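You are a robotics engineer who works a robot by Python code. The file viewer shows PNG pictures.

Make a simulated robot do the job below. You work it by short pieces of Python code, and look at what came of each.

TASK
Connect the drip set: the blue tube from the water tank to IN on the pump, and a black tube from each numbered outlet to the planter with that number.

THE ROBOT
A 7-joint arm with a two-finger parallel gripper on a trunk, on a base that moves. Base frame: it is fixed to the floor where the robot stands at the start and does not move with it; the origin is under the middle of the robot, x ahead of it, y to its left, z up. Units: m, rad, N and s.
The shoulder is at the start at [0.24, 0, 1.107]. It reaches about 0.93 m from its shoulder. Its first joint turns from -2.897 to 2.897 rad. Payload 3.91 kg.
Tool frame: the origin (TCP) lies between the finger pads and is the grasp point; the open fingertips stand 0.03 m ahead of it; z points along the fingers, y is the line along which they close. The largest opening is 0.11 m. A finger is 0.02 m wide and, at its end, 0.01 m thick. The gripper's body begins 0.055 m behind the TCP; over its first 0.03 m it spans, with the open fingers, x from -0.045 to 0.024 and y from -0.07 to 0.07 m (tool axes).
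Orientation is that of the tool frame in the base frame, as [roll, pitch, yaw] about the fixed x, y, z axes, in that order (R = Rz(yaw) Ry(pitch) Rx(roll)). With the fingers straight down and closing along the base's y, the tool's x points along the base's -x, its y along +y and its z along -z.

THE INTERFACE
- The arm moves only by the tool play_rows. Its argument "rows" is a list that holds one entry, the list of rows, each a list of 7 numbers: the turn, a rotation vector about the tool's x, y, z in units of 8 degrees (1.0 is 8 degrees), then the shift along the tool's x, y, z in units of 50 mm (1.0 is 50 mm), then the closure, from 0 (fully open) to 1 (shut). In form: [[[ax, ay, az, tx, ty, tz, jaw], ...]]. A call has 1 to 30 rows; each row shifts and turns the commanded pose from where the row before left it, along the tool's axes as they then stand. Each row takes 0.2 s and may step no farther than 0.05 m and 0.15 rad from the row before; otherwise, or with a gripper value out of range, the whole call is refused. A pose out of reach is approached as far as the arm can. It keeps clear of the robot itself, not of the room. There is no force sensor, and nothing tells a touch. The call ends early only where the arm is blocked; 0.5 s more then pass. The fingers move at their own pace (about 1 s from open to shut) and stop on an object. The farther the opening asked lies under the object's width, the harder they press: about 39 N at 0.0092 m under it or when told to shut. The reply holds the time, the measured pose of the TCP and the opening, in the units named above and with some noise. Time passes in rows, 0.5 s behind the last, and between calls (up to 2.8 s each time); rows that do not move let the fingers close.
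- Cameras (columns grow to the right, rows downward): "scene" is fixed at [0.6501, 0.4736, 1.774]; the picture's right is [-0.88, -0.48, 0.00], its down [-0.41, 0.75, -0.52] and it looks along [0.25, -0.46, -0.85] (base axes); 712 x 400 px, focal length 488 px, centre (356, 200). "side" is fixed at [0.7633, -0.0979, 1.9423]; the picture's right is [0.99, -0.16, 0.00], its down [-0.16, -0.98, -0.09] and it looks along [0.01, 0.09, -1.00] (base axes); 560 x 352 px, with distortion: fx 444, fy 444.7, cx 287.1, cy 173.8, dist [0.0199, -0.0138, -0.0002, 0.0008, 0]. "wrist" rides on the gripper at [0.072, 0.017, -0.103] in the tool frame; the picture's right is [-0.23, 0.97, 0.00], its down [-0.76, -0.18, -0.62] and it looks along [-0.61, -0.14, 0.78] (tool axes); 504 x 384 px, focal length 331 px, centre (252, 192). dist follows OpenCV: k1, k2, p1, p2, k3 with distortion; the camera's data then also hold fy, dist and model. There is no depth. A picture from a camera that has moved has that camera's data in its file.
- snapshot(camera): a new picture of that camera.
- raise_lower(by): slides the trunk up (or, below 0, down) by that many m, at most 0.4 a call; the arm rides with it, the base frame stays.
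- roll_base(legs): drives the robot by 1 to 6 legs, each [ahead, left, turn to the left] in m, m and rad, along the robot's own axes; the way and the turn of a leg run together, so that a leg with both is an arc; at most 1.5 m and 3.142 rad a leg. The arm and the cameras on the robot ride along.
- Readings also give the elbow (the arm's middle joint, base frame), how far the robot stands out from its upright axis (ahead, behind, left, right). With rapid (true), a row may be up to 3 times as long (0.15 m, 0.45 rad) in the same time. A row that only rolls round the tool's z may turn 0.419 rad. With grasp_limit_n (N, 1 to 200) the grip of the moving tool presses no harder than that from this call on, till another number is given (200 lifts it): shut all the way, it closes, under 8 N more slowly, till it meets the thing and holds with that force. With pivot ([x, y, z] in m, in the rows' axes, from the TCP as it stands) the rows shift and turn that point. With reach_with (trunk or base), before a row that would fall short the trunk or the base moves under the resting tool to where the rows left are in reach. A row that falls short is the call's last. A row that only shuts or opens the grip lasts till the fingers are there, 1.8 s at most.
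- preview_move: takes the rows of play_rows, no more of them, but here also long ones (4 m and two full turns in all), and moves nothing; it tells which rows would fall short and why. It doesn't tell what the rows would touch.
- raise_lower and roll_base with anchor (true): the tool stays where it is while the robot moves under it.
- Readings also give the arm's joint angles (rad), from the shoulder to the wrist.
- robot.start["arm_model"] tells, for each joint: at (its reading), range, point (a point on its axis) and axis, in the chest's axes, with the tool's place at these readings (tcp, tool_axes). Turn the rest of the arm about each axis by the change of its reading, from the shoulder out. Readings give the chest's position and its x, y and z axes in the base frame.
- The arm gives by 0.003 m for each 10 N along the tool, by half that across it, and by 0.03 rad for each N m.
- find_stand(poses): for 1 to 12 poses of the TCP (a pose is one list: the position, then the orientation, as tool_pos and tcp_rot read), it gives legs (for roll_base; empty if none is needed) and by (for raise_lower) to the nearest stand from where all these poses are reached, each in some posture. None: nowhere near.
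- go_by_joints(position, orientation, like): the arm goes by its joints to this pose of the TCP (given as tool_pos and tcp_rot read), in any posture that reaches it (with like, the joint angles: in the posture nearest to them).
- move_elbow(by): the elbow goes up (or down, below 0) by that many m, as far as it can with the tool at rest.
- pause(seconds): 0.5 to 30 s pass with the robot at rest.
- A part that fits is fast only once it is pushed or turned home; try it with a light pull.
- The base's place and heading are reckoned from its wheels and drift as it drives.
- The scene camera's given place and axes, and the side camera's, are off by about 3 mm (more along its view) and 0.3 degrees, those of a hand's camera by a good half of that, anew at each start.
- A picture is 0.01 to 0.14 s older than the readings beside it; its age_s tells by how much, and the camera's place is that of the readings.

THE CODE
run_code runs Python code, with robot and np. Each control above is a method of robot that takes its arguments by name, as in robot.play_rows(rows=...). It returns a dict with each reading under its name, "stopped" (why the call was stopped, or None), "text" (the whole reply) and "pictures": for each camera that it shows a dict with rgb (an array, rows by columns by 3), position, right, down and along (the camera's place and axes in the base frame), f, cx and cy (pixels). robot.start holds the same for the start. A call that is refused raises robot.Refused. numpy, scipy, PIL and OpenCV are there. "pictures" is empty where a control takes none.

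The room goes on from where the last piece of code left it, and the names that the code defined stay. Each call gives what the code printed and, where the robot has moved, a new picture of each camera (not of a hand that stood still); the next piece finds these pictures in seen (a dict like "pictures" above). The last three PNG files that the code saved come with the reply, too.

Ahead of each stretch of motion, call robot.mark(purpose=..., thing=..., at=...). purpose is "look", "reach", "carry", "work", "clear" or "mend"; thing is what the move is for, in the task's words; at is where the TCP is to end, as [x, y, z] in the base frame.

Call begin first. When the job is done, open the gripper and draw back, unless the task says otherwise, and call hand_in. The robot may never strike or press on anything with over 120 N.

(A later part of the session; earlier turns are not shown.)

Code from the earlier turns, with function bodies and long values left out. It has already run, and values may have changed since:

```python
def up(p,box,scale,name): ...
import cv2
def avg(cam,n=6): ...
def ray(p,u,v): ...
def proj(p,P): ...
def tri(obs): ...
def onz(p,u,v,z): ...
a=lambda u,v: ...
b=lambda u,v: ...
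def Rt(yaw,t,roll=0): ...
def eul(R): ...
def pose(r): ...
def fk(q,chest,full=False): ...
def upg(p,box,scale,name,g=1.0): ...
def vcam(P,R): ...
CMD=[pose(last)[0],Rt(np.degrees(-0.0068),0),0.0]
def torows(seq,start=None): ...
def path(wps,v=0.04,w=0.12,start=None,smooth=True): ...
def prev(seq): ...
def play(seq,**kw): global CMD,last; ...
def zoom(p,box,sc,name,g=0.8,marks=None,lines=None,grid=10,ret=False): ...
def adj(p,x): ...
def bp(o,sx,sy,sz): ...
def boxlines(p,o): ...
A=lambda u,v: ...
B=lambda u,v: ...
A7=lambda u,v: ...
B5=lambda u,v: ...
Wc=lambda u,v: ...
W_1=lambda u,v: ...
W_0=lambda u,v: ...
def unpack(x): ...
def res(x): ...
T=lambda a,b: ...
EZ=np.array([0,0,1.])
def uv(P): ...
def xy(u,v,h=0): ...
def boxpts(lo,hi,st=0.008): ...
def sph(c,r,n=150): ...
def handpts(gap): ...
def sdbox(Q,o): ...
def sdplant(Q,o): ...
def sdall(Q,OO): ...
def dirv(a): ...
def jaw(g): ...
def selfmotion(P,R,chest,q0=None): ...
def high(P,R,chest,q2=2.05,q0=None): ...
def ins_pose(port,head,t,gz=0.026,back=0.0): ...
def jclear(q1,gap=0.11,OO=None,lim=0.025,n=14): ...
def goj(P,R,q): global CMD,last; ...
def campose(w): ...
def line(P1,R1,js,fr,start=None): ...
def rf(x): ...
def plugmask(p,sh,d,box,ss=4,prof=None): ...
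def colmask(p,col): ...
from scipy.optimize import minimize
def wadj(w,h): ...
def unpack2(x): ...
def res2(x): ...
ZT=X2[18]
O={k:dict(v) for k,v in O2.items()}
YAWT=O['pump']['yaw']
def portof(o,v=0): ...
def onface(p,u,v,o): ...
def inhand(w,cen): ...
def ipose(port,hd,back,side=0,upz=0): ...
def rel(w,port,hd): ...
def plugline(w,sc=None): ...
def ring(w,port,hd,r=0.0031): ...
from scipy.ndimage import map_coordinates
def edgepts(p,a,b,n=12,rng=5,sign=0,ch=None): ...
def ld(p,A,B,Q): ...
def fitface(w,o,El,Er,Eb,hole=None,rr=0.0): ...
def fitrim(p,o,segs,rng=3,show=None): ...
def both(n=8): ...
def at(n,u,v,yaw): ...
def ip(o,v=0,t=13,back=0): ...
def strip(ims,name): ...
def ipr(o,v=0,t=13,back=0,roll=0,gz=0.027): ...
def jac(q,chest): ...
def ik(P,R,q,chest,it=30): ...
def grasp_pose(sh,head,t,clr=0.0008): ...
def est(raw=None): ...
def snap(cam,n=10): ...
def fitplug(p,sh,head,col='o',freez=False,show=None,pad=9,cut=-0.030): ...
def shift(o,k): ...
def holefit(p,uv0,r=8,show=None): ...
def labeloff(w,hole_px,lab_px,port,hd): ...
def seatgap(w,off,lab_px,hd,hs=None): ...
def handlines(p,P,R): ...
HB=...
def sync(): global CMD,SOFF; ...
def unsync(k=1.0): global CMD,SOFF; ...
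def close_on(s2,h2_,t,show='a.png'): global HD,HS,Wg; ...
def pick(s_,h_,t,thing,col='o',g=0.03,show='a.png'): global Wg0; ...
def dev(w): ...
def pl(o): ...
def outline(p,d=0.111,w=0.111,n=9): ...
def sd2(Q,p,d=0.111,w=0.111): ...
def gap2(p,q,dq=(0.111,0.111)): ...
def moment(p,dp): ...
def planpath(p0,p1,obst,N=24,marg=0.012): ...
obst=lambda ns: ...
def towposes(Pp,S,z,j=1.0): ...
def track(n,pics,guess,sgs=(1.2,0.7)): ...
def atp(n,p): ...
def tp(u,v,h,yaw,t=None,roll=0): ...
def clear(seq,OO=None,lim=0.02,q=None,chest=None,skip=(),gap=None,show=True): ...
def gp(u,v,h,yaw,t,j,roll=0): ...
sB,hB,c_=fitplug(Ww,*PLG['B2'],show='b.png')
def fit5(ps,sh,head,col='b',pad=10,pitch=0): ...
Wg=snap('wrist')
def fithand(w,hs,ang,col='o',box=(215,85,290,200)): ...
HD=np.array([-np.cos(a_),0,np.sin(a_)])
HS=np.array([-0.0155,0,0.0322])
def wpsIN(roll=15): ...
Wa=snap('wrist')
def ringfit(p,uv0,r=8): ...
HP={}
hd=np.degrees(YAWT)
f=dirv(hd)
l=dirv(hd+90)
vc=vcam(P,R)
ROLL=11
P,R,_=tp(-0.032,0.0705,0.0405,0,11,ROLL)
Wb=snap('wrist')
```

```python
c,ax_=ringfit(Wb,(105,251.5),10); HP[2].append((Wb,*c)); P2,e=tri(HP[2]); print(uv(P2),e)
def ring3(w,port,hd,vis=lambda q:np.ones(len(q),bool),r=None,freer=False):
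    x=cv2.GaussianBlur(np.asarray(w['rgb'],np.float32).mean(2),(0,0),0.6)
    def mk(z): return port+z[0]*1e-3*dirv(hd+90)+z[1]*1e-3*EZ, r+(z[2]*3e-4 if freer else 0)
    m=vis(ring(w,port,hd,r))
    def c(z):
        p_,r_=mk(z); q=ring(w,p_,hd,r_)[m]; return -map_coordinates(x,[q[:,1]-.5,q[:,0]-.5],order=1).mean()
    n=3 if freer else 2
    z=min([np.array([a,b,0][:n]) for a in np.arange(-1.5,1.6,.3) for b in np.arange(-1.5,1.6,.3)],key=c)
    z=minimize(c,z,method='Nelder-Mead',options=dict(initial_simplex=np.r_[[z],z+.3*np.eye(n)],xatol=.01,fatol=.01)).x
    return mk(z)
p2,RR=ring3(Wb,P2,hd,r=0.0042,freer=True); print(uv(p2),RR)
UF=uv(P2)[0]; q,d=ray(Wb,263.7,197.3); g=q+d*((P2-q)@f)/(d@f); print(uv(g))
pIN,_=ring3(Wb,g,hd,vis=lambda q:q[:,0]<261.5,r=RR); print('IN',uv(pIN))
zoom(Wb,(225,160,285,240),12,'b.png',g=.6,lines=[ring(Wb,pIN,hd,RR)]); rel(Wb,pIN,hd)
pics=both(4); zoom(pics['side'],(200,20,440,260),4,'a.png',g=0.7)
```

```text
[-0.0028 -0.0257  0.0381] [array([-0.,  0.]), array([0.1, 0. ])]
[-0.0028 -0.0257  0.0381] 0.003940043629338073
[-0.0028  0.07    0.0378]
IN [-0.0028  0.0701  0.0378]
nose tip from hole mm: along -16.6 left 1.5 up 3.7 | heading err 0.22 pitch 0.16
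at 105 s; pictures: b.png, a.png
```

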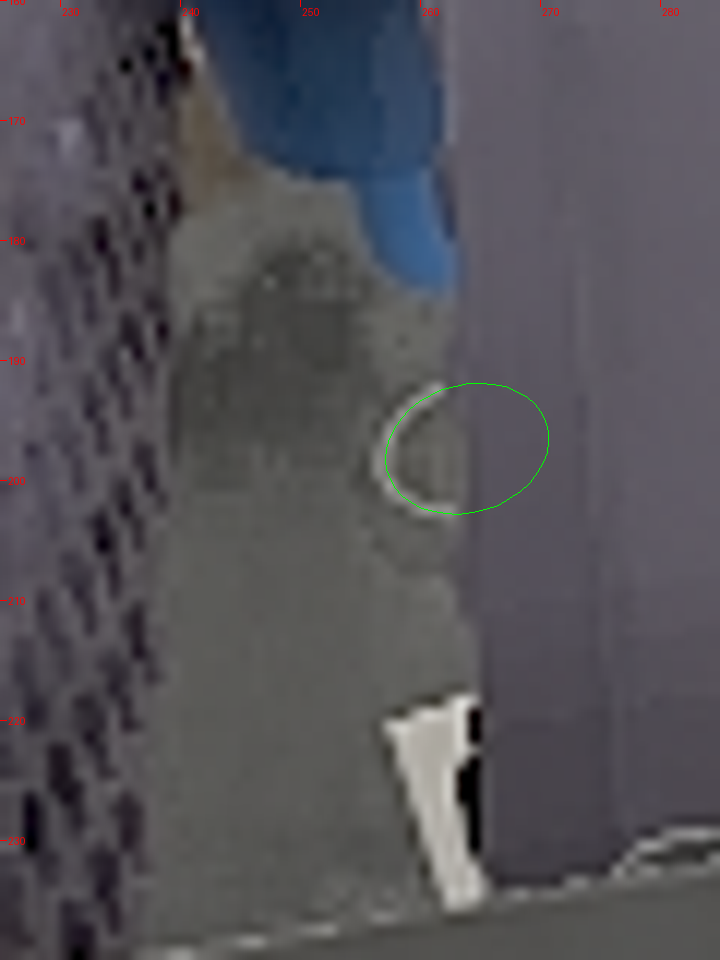

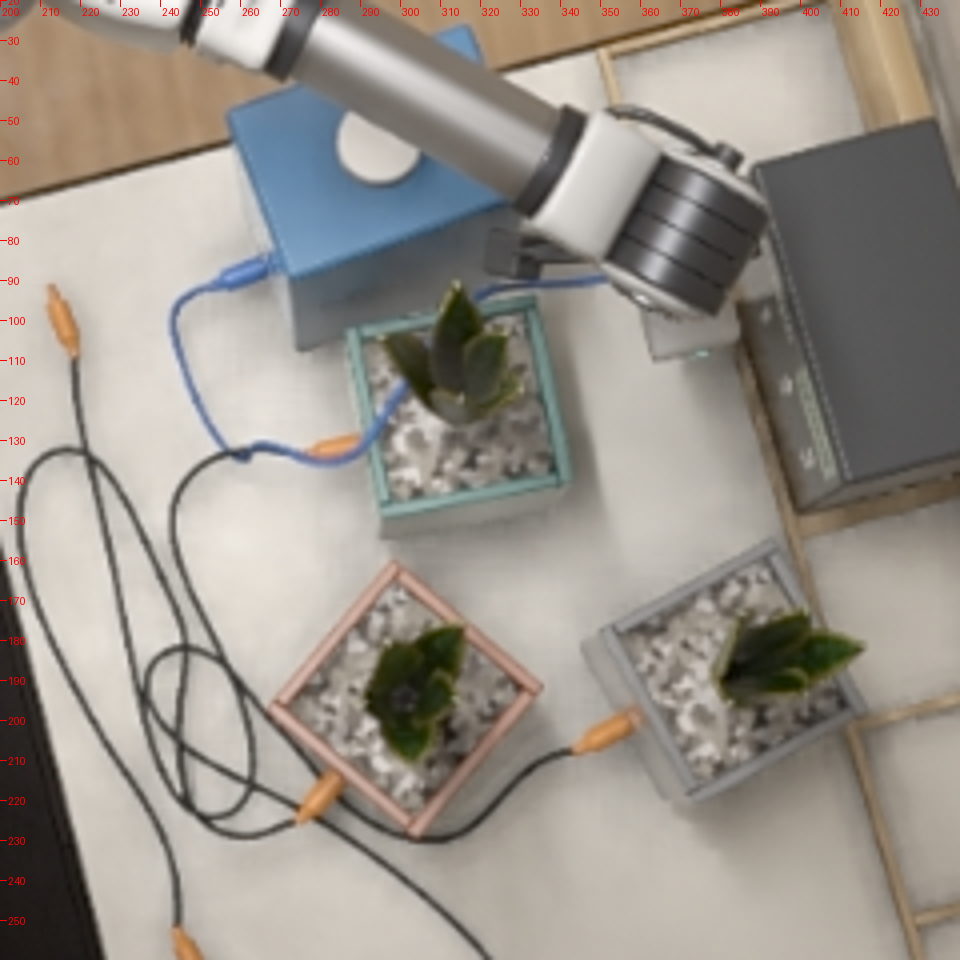

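```python
cpx=proj(Wb,pIN)+[-0.3,-0.1]; port=onz(Wb,*cpx,ZT+0.039); print(uv(port)); pIN=port
def iposer(port,hd,back,roll,side=0,upz=0):
    R=Rt(hd,np.degrees(np.arcsin(HD[2])),roll); return np.array(port)-back*dirv(hd)+side*dirv(hd+90)+[0,0,upz]-R@HS,R
sync()
P,R=iposer(port,hd,0.016,ROLL)
play(line(P,R,1.0,[.5,.85,1])); Wc=snap('wrist'); dev(Wc); rel(Wc,port,hd)
p2b,_=ring3(Wc,P2,hd,r=RR); print('outlet 2 now',uv(p2b))
zoom(Wc,(225,150,285,230),12,'b.png',g=.6,lines=[ring(Wc,port,hd,RR)]+plugline(Wc)); zoom(Wc,(60,120,320,300),4,'a.png',g=.6,lines=[ring(Wc,P2,hd,RR)])
```

```text
[-0.0043  0.0699  0.039 ]
sync mm [-0.5  0.8  0.8] deg [ 0.19 -0.14  0.22] cum [-0.5  0.8  0.8]
t 105.6 pos [1.0071 0.1677 0.9259] err mm [-1.  -1.7  0.6] rot err deg [-0.07  0.31 -0.22] gap 0.0126 q [-0.859, 1.663, 1.772, 1.459, 1.726, 1.363, 2.426] elbow [0.6553, 0.2943, 1.188] stopped None
dev along,left,up mm [-1.4 -0.4  0.5]
nose tip from hole mm: along -4.5 left -0.6 up 0.3 | heading err -0.29 pitch -0.31
outlet 2 now [-0.0028 -0.0261  0.0375]
at 106 s; pictures: scene, wrist, side, b.png, a.png
```

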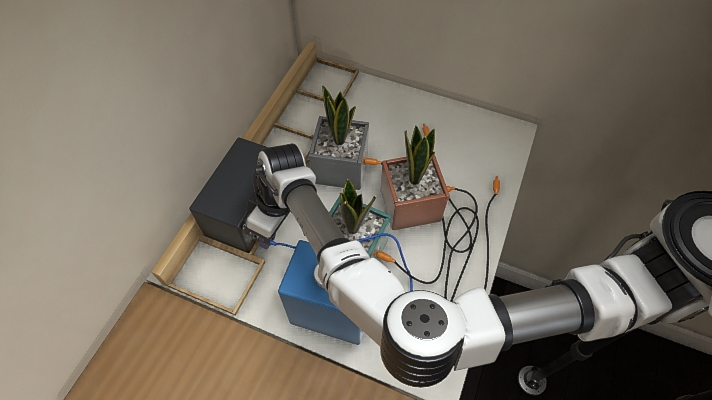

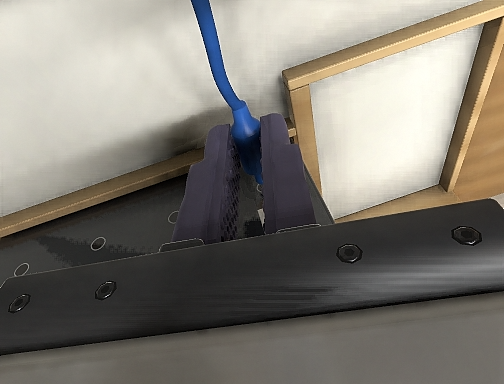

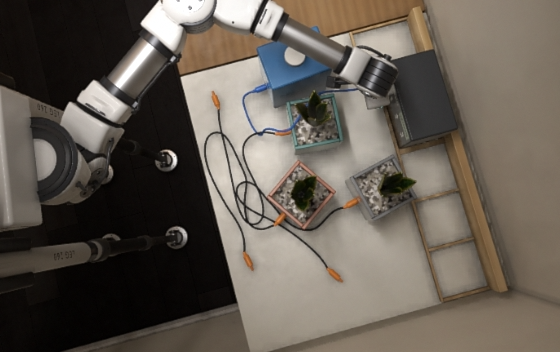

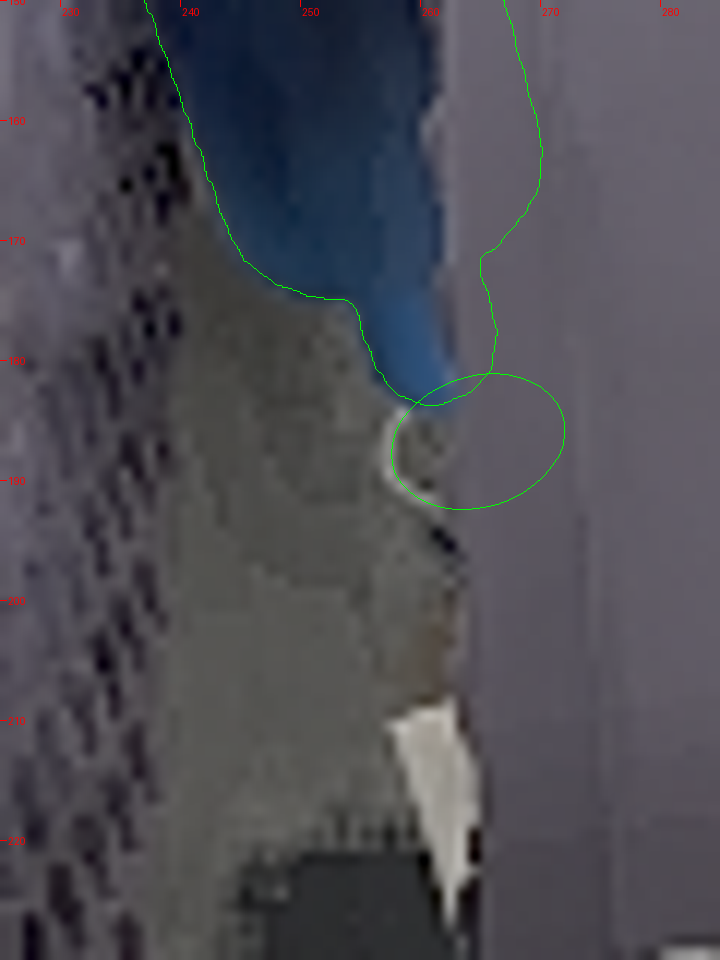

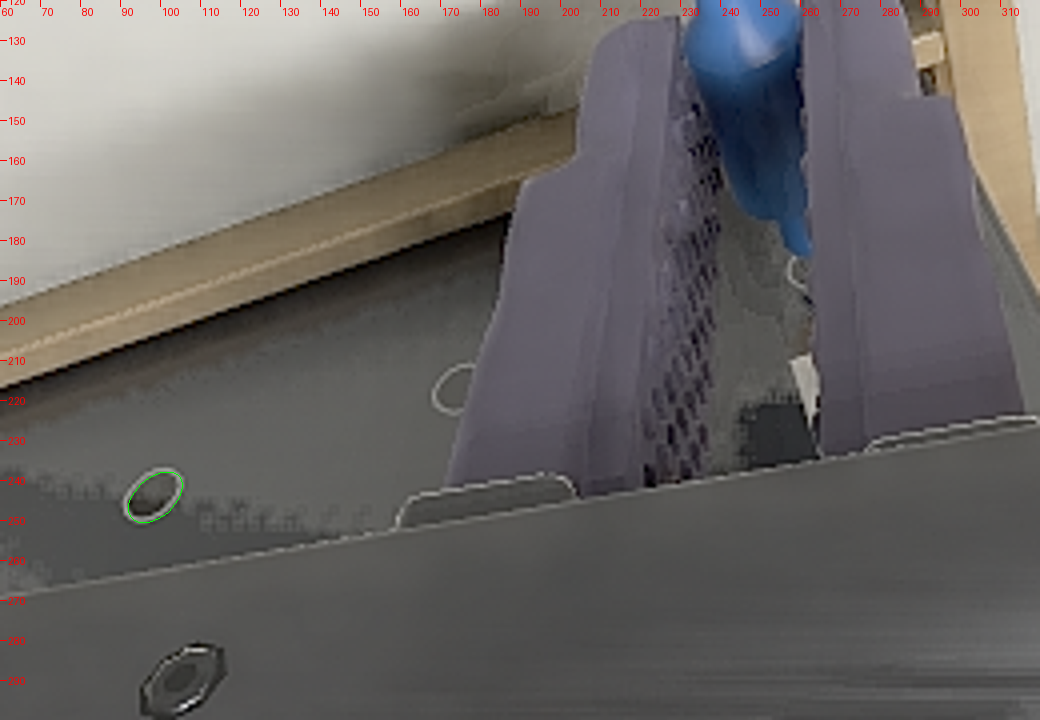

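```python
p2c=onz(Wc,*proj(Wc,p2b),ZT+0.039); off2=((p2c-port)@l,0.0); print(uv(p2c),off2)
def sg(w,pref,off):
    c,_=ringfit(w,proj(w,pref),10); return seatgap(w,off,c,hd)
print(sg(Wc,p2c,off2))
robot.mark(purpose="work",thing="blue tube's plug into IN on the pump",at=iposer(port,hd,0,ROLL)[0].tolist())
P0=CMD[0]+0.0003*l-0.0002*EZ; R=CMD[1]
play([(P0+k*f,R,1.0) for k in (0.003,0.007,0.011)]); Wd=snap('wrist',4); dev(Wd); rel(Wd,port,hd); g1=sg(Wd,p2c,off2); print(g1)
if (Wd['P']-CMD[0])@f>-0.004:
    play([(P0+k*f,R,1.0) for k in (0.015,0.0185,0.0215)]); Wd=snap('wrist'); dev(Wd); rel(Wd,port,hd); print(sg(Wd,p2c,off2))
zoom(Wd,(60,80,320,280),4,'a.png',g=.6,lines=plugline(Wd))
```

```text
[-0.0044 -0.025   0.039 ] (np.float64(-0.09491400352024046), 0.0)
[17.12  0.72]
t 106.6 pos [1.017  0.1709 0.927 ] err mm [-2.   0.1  1.9] rot err deg [-0.08  0.42 -0.22] gap 0.0126 q [-0.833, 1.658, 1.77, 1.407, 1.717, 1.365, 2.454] elbow [0.6656, 0.2869, 1.1848] stopped None
dev along,left,up mm [-2.  -0.2  1.7]
nose tip from hole mm: along 5.7 left -0.1 up 1.2 | heading err -0.27 pitch -0.51
[6.67 0.6 ]
t 107.4 pos [1.0254 0.1713 0.926 ] err mm [-4.1 -0.5  0.9] rot err deg [-0.04  0.82 -0.21] gap 0.0126 q [-0.808, 1.653, 1.772, 1.358, 1.71, 1.368, 2.477] elbow [0.6712, 0.281, 1.1837] stopped None
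dev along,left,up mm [-4.4  0.1  1.1]
nose tip from hole mm: along 13.7 left 0.2 up 0.4 | heading err -0.19 pitch -0.86
[-0.79  0.62]
at 107 s; pictures: scene, wrist, side, a.png
```

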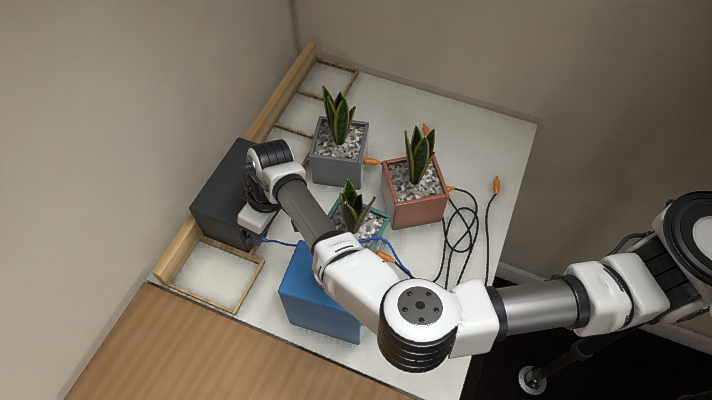

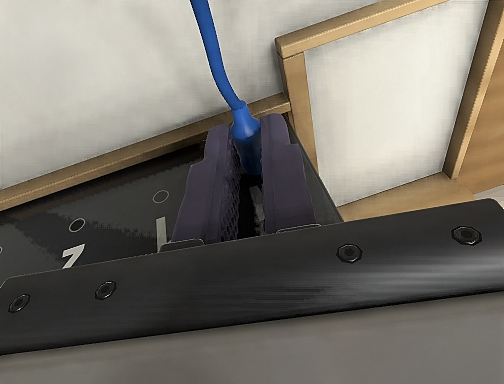

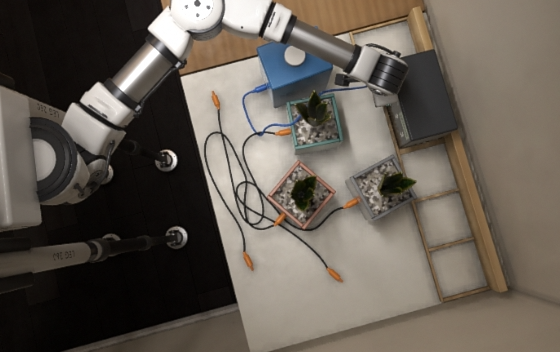

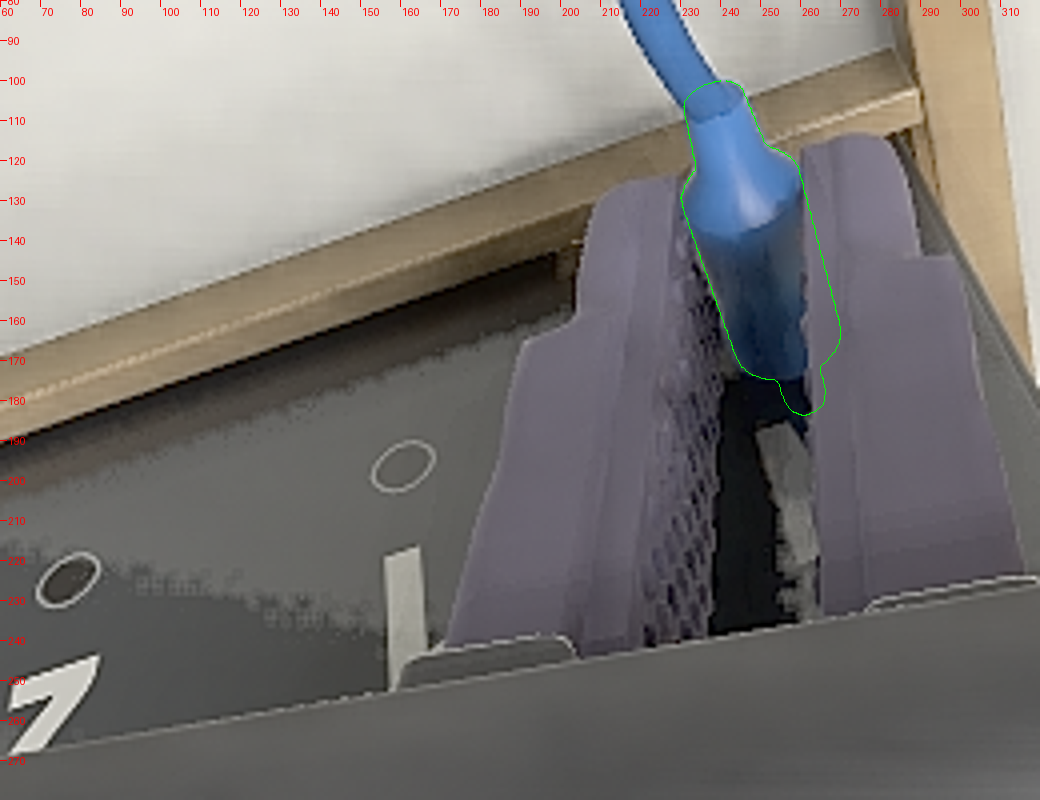

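```python
P0=CMD[0].copy()
play([(P0-k*f,R,1.0) for k in (0.004,0.008)]); We=snap('wrist'); dev(We); rel(We,port,hd); print(sg(We,p2c,off2))
zoom(We,(60,80,320,280),4,'a.png',g=.6,lines=plugline(We))
```

```text
t 108.2 pos [1.0233 0.1712 0.9265] err mm [1.8 0.2 1.4] rot err deg [-0.04 -0.15 -0.28] gap 0.0126 q [-0.824, 1.658, 1.772, 1.389, 1.723, 1.354, 2.459] elbow [0.6642, 0.2836, 1.1842] stopped None
dev along,left,up mm [ 1.8 -0.5  1.3]
nose tip from hole mm: along 12.4 left -0.5 up 1.1 | heading err -0.32 pitch 0.11
[0.25 0.52]
at 108 s; pictures: scene, wrist, side, a.png
```

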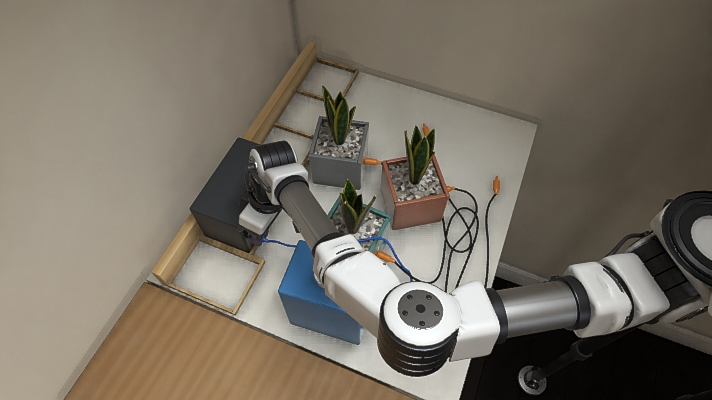

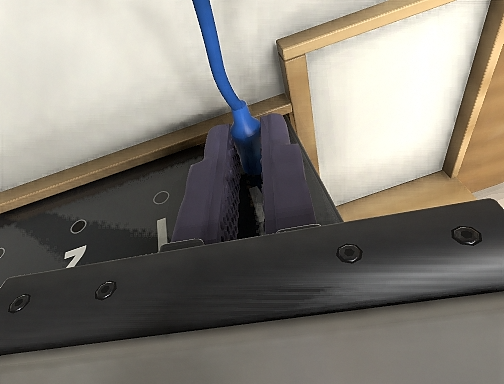

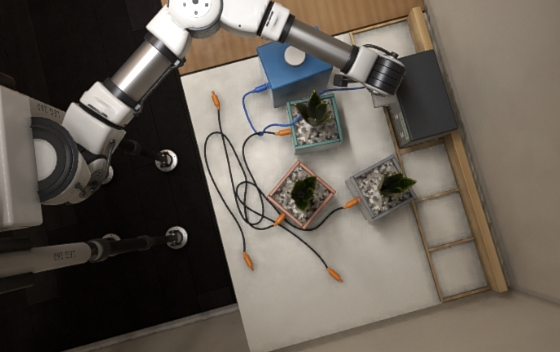

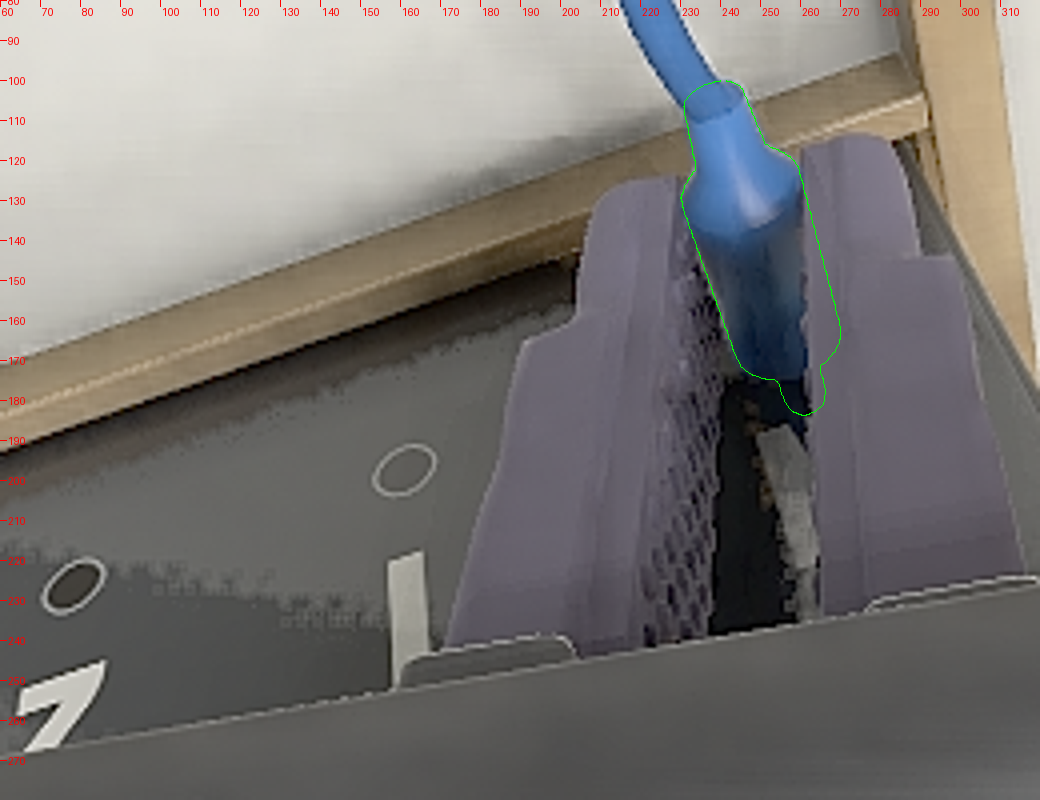

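```python
play([(P0-0.0103*f,R,1.0)]); We=snap('wrist'); dev(We); rel(We,port,hd); print(sg(We,p2c,off2))
```

```text
t 108.7 pos [1.023  0.1706 0.9256] err mm [ 3.8 -0.2  0.5] rot err deg [-0.03 -0.27 -0.39] gap 0.0126 q [-0.827, 1.658, 1.772, 1.398, 1.724, 1.353, 2.454] elbow [0.6677, 0.2898, 1.1839] stopped None
dev along,left,up mm [ 2.8 -1.4  0.5]
nose tip from hole mm: along 11.1 left -1.4 up 0.4 | heading err -0.43 pitch 0.18
[0.88 0.45]
at 109 s; pictures: scene, wrist, side
```

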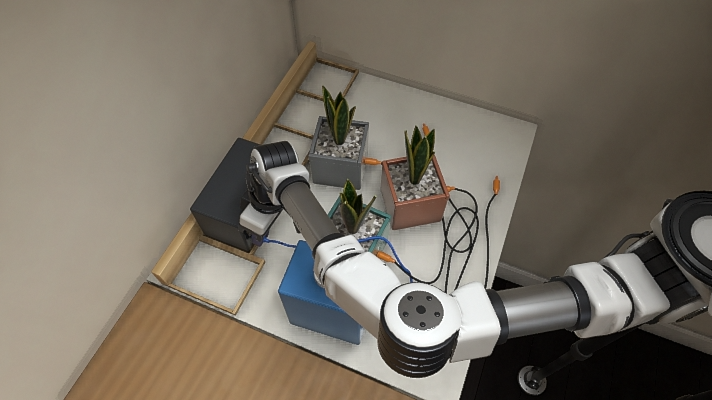

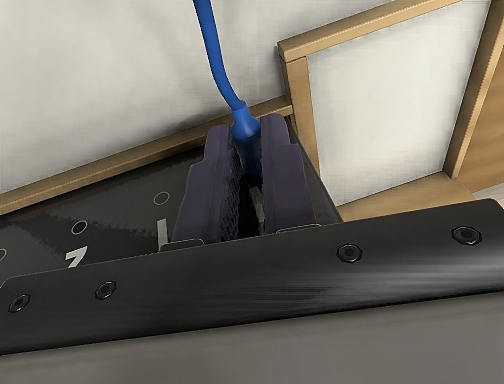

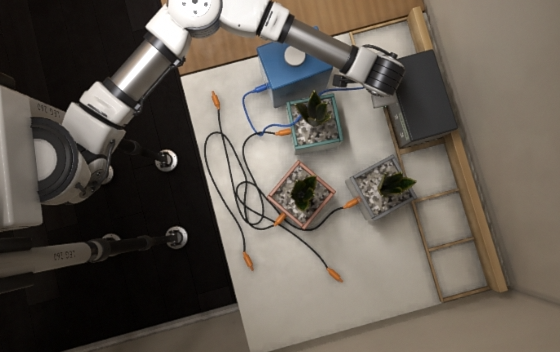

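```python
play([(P0+k*f-0.0005*EZ,R,1.0) for k in (-0.005,0.0,0.003)]); Wd2_=snap('wrist'); dev(Wd2_); rel(Wd2_,port,hd); print(sg(Wd2_,p2c,off2))
ims=[zoom(w_,(225,140,285,220),7,None,g=.45,lines=plugline(w_),ret=True) for w_ in (Wd,We,Wd2_)]; strip(ims,'a.png')
```

```text
t 109.6 pos [1.0259 0.1715 0.9259] err mm [-6.6 -0.6  1.3] rot err deg [-0.18  1.1  -0.06] gap 0.0126 q [-0.801, 1.653, 1.773, 1.346, 1.703, 1.372, 2.484] elbow [0.6713, 0.2765, 1.1817] stopped None
dev along,left,up mm [-7.6 -0.4  1.9]
nose tip from hole mm: along 13.3 left -0.2 up 0.5 | heading err -0.14 pitch -1.15
[-0.66  0.48]
at 110 s; pictures: scene, wrist, side, a.png
```

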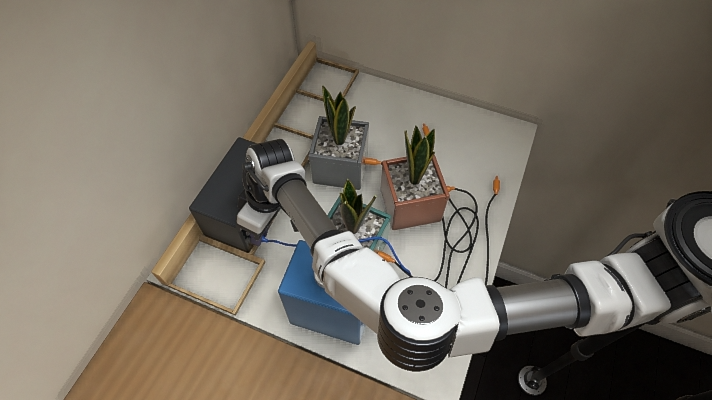

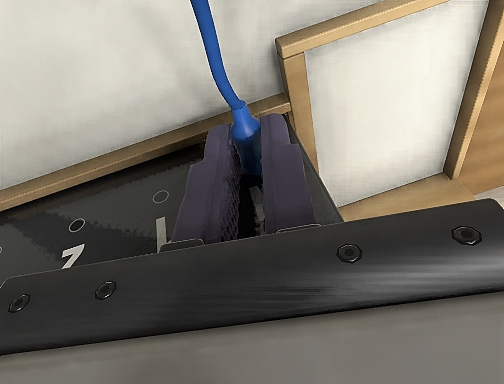

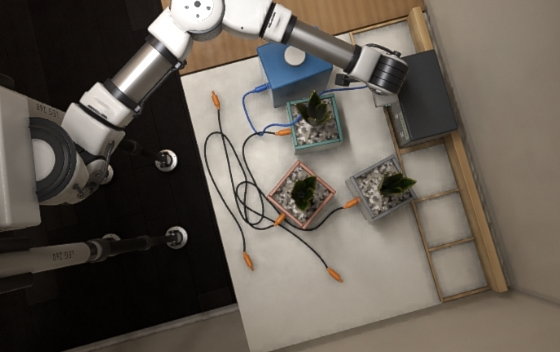

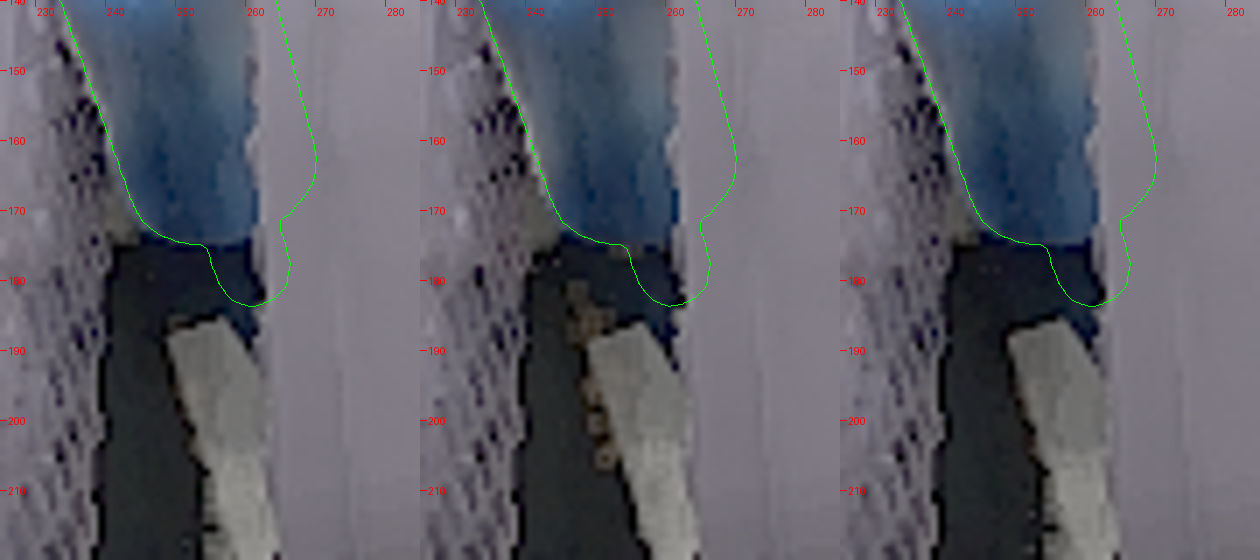

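```python
pics=both(6); sB2,hB2,c_=fitplug(pics['side'],sB,hB,pad=4); print(sB2,hB2,sB)
sB=sB+[0.0008,0.0009,0]
Pn=P0-0.006*f; J=jaw(0.03)
Pg,Rg,gz=grasp_pose(sB,hB,10); Ppre=Pg-0.045*Rg[:,2]
wps=[(Pn-0.045*R[:,2],R,J),gp(-0.04,0.078,0.16,0,9,J,7),gp(-0.085,0.07,0.26,-5,6,J,0),gp(-0.21,0.0,0.295,-25,5,J),gp(-0.36,-0.16,0.25,-55,6,J),gp(-0.42,-0.245,0.125,-73,9,J),(Ppre,Rg,J)]
seq=[(Pn,R,1.0),(Pn,R,J),(Pn,R,J)]+path(wps,v=0.045,start=(Pn,R,J)); print(len(seq)); clear(seq,gap=0.03,lim=0.025); prev(seq)
```

```text
[ 0.6599 -0.2042  0.8648] -72.32485176367287 [ 0.6582 -0.2058  0.8648]
24
clear mm: {'rail-pump': (13, 0), 'boss-pump': (12, 0), 'cam-tank': (15, 0), 'fingers-pump': (11, 0), 'forearm-greenplant': (22, 0), 'cam-greenplant': (24, 4), 'fingers-redplant': (12, 16)} ik 0.0001 q [-0.55  1.7   1.7   2.44  1.69  1.25  2.49] max q4,q7 2.44 2.67 elbow [0.7167 0.2033 1.2014]
24 rows: every row is in reach
at 110 s; pictures: scene, wrist, side
```

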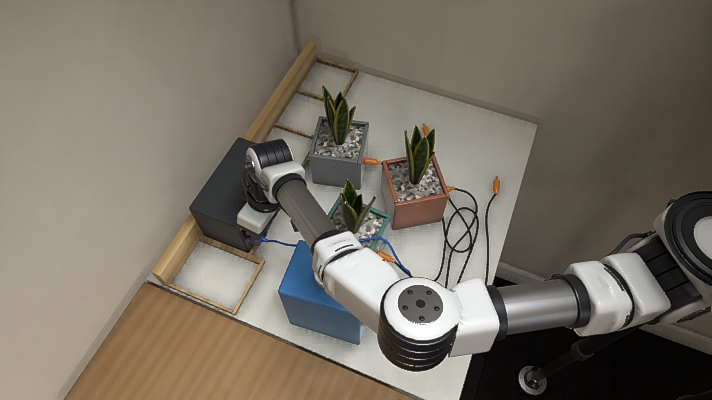

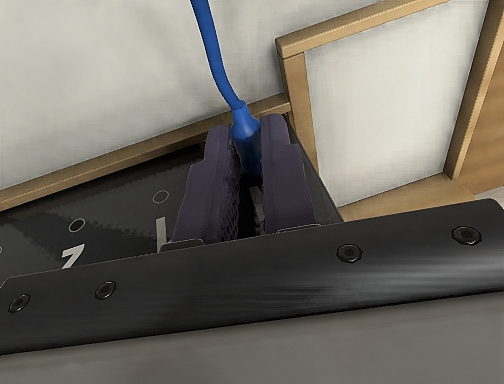

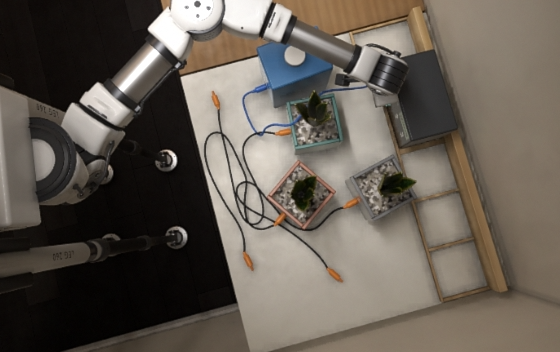

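```python
wps=[(Pn-0.045*R[:,2],R,J),gp(-0.04,0.078,0.16,0,9,J,7),gp(-0.085,0.07,0.26,-5,6,J,0),gp(-0.21,0.015,0.30,-25,5,J),gp(-0.37,-0.14,0.26,-55,6,J),gp(-0.422,-0.245,0.125,-73,9,J),(Ppre,Rg,J)]
seq=[(Pn,R,1.0),(Pn,R,J),(Pn,R,J)]+path(wps,v=0.045,start=(Pn,R,J)); clear(seq,gap=0.03,lim=0.025)
robot.mark(purpose="clear",thing="blue tube's plug in IN",at=seq[6][0].tolist())
play(seq[:3]+seq[3:5]); Wr=snap('wrist',4); zoom(Wr,(60,40,400,280),3,'a.png',g=.6)
seq_rest=seq[5:]
```

```text
clear mm: {'rail-pump': (13, 0), 'boss-pump': (12, 0), 'cam-tank': (15, 0), 'fingers-pump': (11, 0), 'forearm-greenplant': (22, 0), 'cam-greenplant': (24, 4)} ik 0.0001 q [-0.54  1.72  1.7   2.44  1.69  1.23  2.48] max q4,q7 2.44 2.68 elbow [0.7164 0.202  1.2083]
t 111.3 pos [1.0121 0.1619 0.9922] err mm [-0.6 -3.2  2.1] rot err deg [ 0.15  0.11 -0.25] gap 0.0305 q [-0.852, 1.749, 1.696, 1.436, 1.625, 1.442, 2.463] elbow [0.6581, 0.2884, 1.2215] stopped None
at 111 s; pictures: scene, wrist, side, a.png
```

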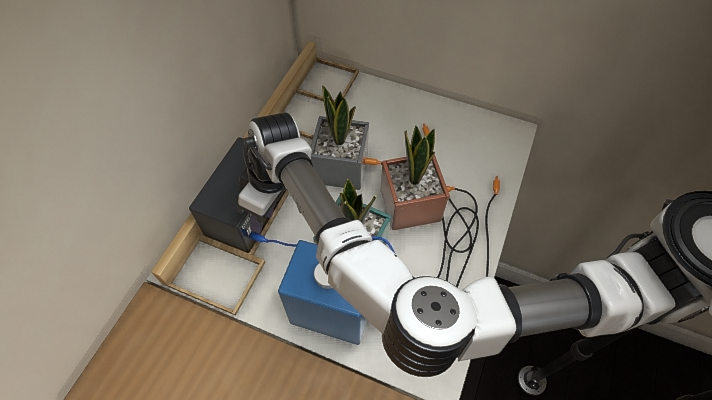

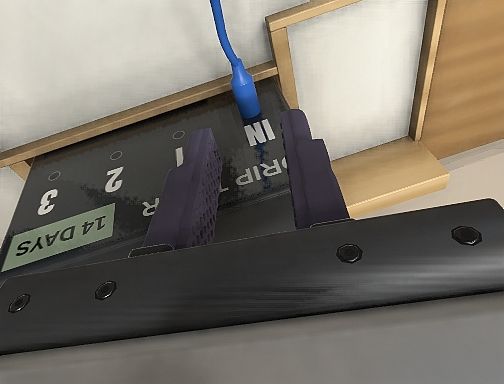

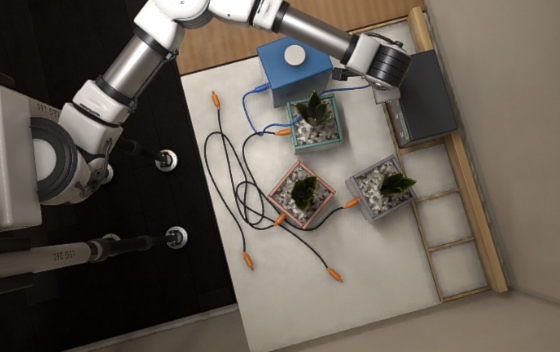

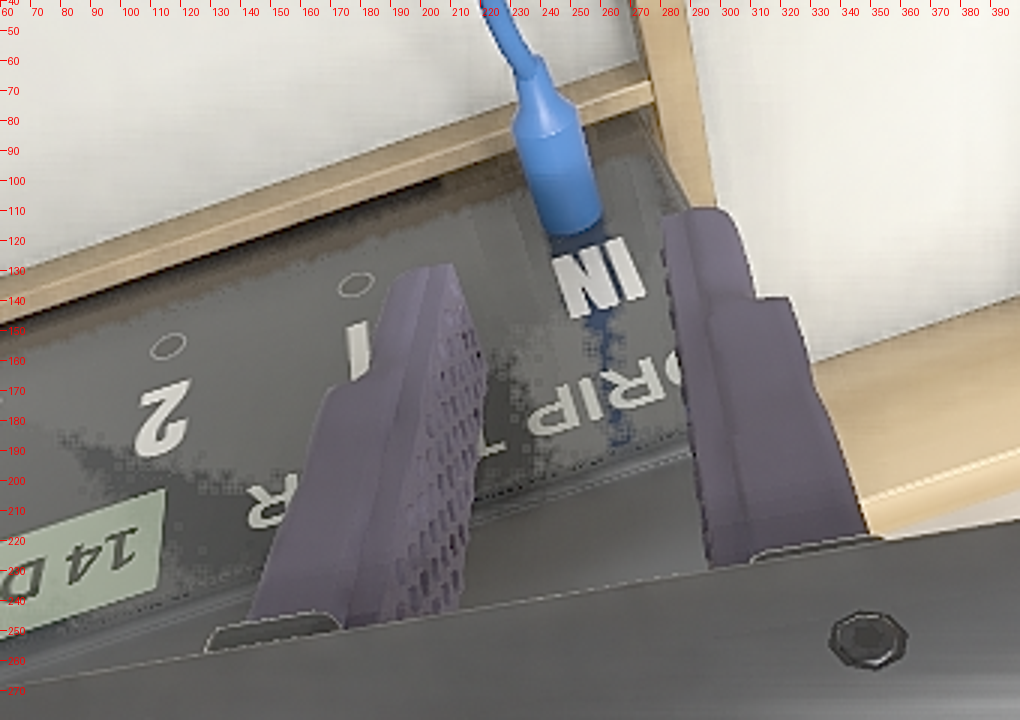

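```python
robot.mark(purpose="reach",thing="free plug of planter 3's black tube",at=Pg.tolist())
play(seq_rest); sync(); Ww=snap('wrist'); s_,h_,c_=fitplug(Ww,sB,hB,show='a.png'); print(s_,h_,c_); print(fit5([Ww],s_,h_,col='o'))
PORT={}
for k,px in {1:(178.5,134.5),2:(116,155.5),3:(53.5,177)}.items():
    c,ax_=ringfit(Wr,px); print(k,uv(onz(Wr,*c,ZT+0.039)),uv(onz(*HP[k][0],ZT+0.039))); PORT[k]=(onz(Wr,*c,ZT+0.039)+onz(*HP[k][0],ZT+0.039))/2
```

```text
t 115.4 pos [ 0.6456 -0.1762  0.9382] err mm [-4.8  2.   2.5] rot err deg [ 0.26  0.05 -0.06] gap 0.0305 q [-0.553, 1.754, 1.695, 2.466, 1.66, 1.215, 2.468] elbow [0.7161, 0.2032, 1.2169] stopped None
sync mm [-5.3  2.6  2.2] deg [ 0.21  0.08 -0.16] cum [-5.8  3.3  3.1]
[ 0.6594 -0.2051  0.8648] -72.38702558352692 7.5730828789799896
(array([ 0.6596, -0.2059,  0.8637]), np.float64(-72.34678470235121), np.float64(0.809249905871543), np.float64(5.371927055214648))
1 [-0.0036  0.0197  0.039 ] [-0.0035  0.0192  0.039 ]
2 [-0.0038 -0.0245  0.039 ] [-0.0035 -0.0252  0.039 ]
3 [-0.0039 -0.0688  0.039 ] [-0.0034 -0.0697  0.039 ]
at 115 s; pictures: scene, wrist, side, a.png
```

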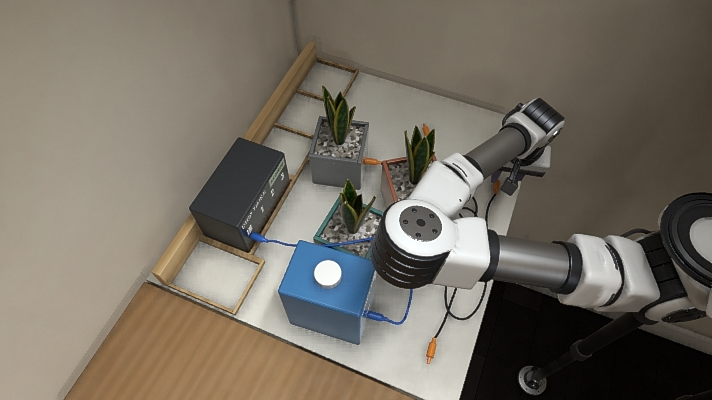

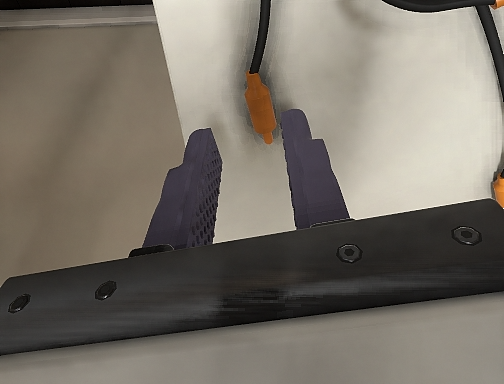

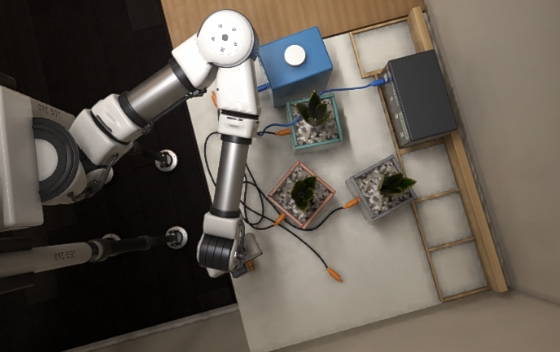

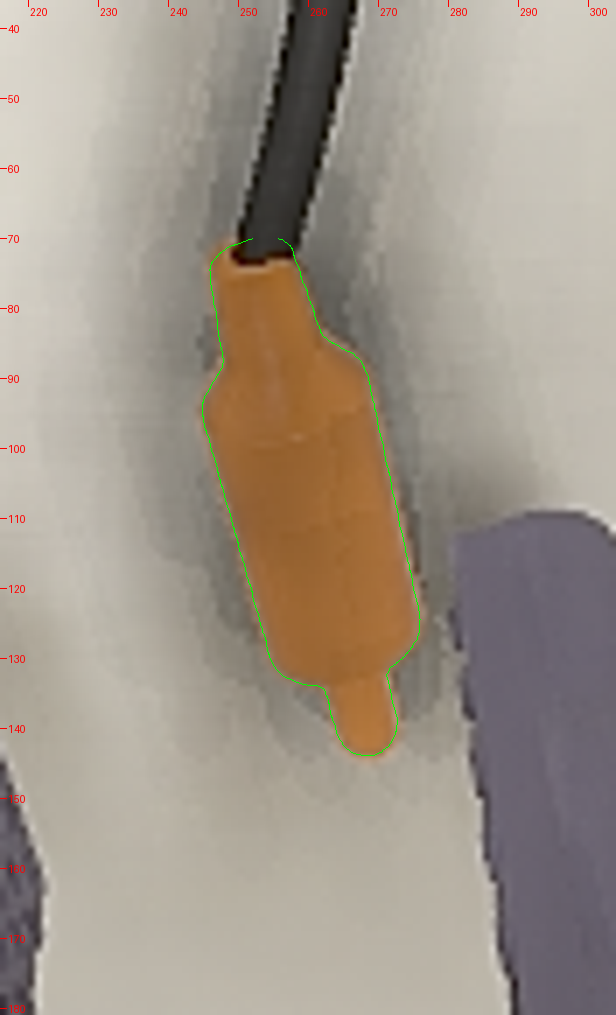

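```python
ok=pick(s_,h_,10,"free plug of planter 3's black tube"); print(ok); print(fithand(Wg,HS,10,'o'))
```

```text
t 116.7 pos [ 0.6538 -0.1843  0.8942] err mm [0.5 1.5 2.6] rot err deg [-0.27 -0.18  0.12] gap 0.0305 q [-0.501, 1.695, 1.826, 2.417, 1.801, 1.171, 2.442] elbow [0.7267, 0.1864, 1.1927] stopped None
sync mm [-0.5  0.7  2.3] deg [-0.25 -0.15  0.1 ] cum [-2.2  1.7  3.2]
refit [0.0013 0.0003 0.    ] -72.12801996910714 21.304407655989095 lowest corner 0.0032782390109236115 centre in tool [-0.0038  0.0014  0.0303]
t 117.5 pos [ 0.6544 -0.186   0.8916] err mm [-0.1 -0.3  0.4] rot err deg [ 0.26  0.05 -0.09] gap 0.0124 q [-0.494, 1.693, 1.831, 2.407, 1.796, 1.173, 2.449] elbow [0.7277, 0.1856, 1.1899] stopped None
sync mm [-0.9 -0.2  0.2] deg [ 0.25  0.08 -0.22] cum [-3.1  1.6  3.4]
in hand [-0.0155 -0.      0.0296] [-0.9856 -0.      0.1692] lowest 0.0007736360677615961
True
fit [-0.0155  0.0001  0.0297] tilt 9.728738559300787 17.232171363854153
(array([-0.0155,  0.0001,  0.0297]), array([-0.9856,  0.    ,  0.169 ]))
at 118 s; pictures: scene, wrist, side, a.png
```

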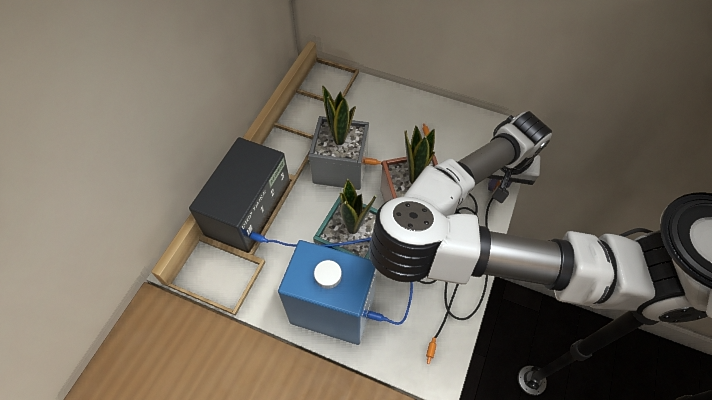

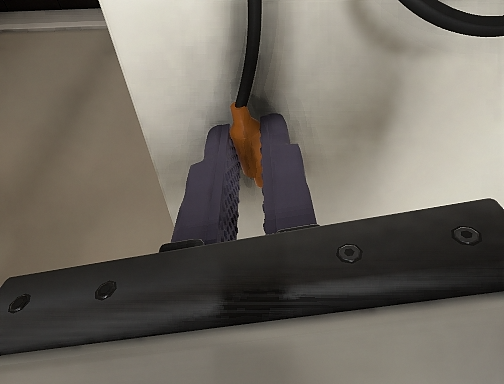

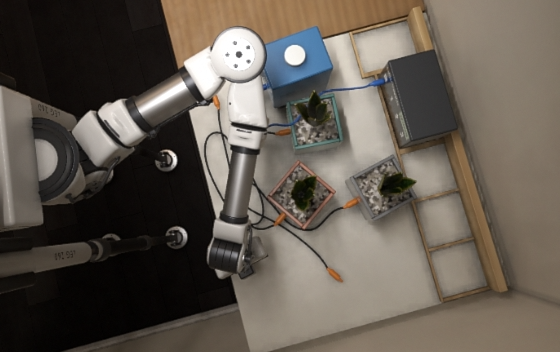

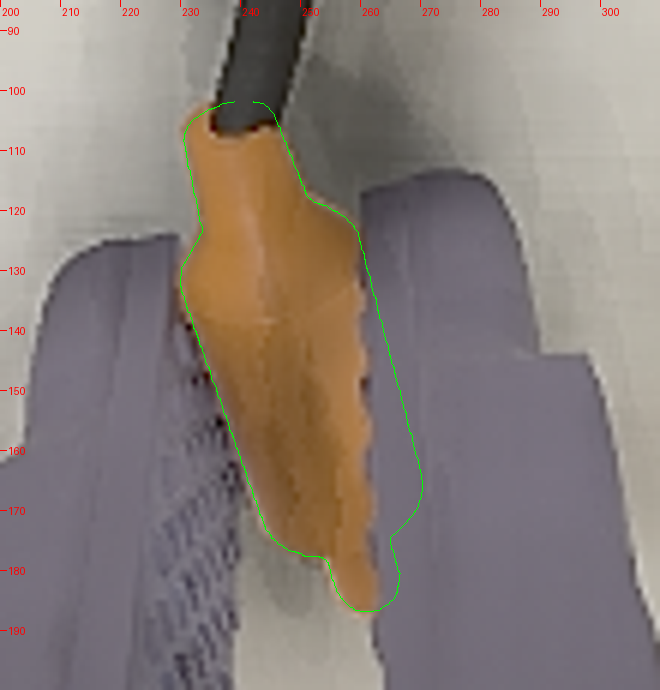

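```python
S0=uv(CMD[0]+CMD[1]@HS); print(S0, {k:uv(v) for k,v in PORT.items()})
TT=np.degrees(np.arcsin(HD[2]))
w1=[tp(-0.415,-0.295,0.05,-68),tp(-0.34,-0.33,0.12,-28,7),tp(-0.245,-0.29,0.19,10,4),tp(-0.18,-0.185,0.215,25,4),tp(-0.125,-0.085,0.215,20,4),tp(-0.06,-0.055,0.195,5,7),tp(-0.038,-0.058,0.12,0)]
seq=path(w1,v=0.04); print(len(seq)); q=clear(seq,gap=0.013,lim=0.03)
for roll in (0,-4):
    clear(path([tp(-0.035,-0.062,0.04,0,None,roll)],v=.02,start=seq[-1]),q=q,gap=.013,lim=.03)
prev(seq)
```

```text
[-0.4254 -0.2737  0.0066] {1: array([-0.0036,  0.0194,  0.039 ]), 2: array([-0.0036, -0.0249,  0.039 ]), 3: array([-0.0037, -0.0693,  0.039 ])}
24
clear mm: {'fingers-table': (21, 0), 'rail-redplant': (29, 14), 'fingers-redplant': (18, 15), 'fingers-greyplant': (26, 17), 'rail-greenplant': (30, 19), 'rail-greyplant': (18, 21), 'housing-greyplant': (20, 22), 'cam-greenplant': (0, 22)} ik 0.0001 q [-0.74  1.68  1.56  1.49  1.59  1.47  2.28] max q4,q7 2.39 2.38 elbow [0.6829 0.2632 1.1972]
clear mm: {'rail-greyplant': (22, 0), 'housing-greyplant': (20, 0), 'cam-greenplant': (3, 0), 'fingers-grey': (26, 4), 'forearm-greenplant': (-18, 4), 'elbow-greenplant': (-8, 4), 'rail-grey': (13, 4), 'wrist-greyplant': (26, 4), 'boss-pump': (26, 4)} ik 0.0001 q [-0.73  1.58  1.66  1.49  1.68  1.37  2.26] max q4,q7 1.5 2.28 elbow [0.6881 0.2601 1.1573]
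clear mm: {'rail-greyplant': (23, 0), 'housing-greyplant': (22, 0), 'cam-greenplant': (2, 0), 'forearm-greenplant': (-21, 4), 'elbow-greenplant': (2, 4), 'fingers-grey': (28, 4), 'rail-grey': (18, 4), 'wrist-greenplant': (29, 4), 'boss-pump': (25, 4)} ik 0.0001 q [-0.76  1.56  1.63  1.49  1.66  1.34  2.29] max q4,q7 1.5 2.29 elbow [0.6809 0.2695 1.1492]
24 rows: every row is in reach
at 118 s; pictures: scene, wrist, side
```

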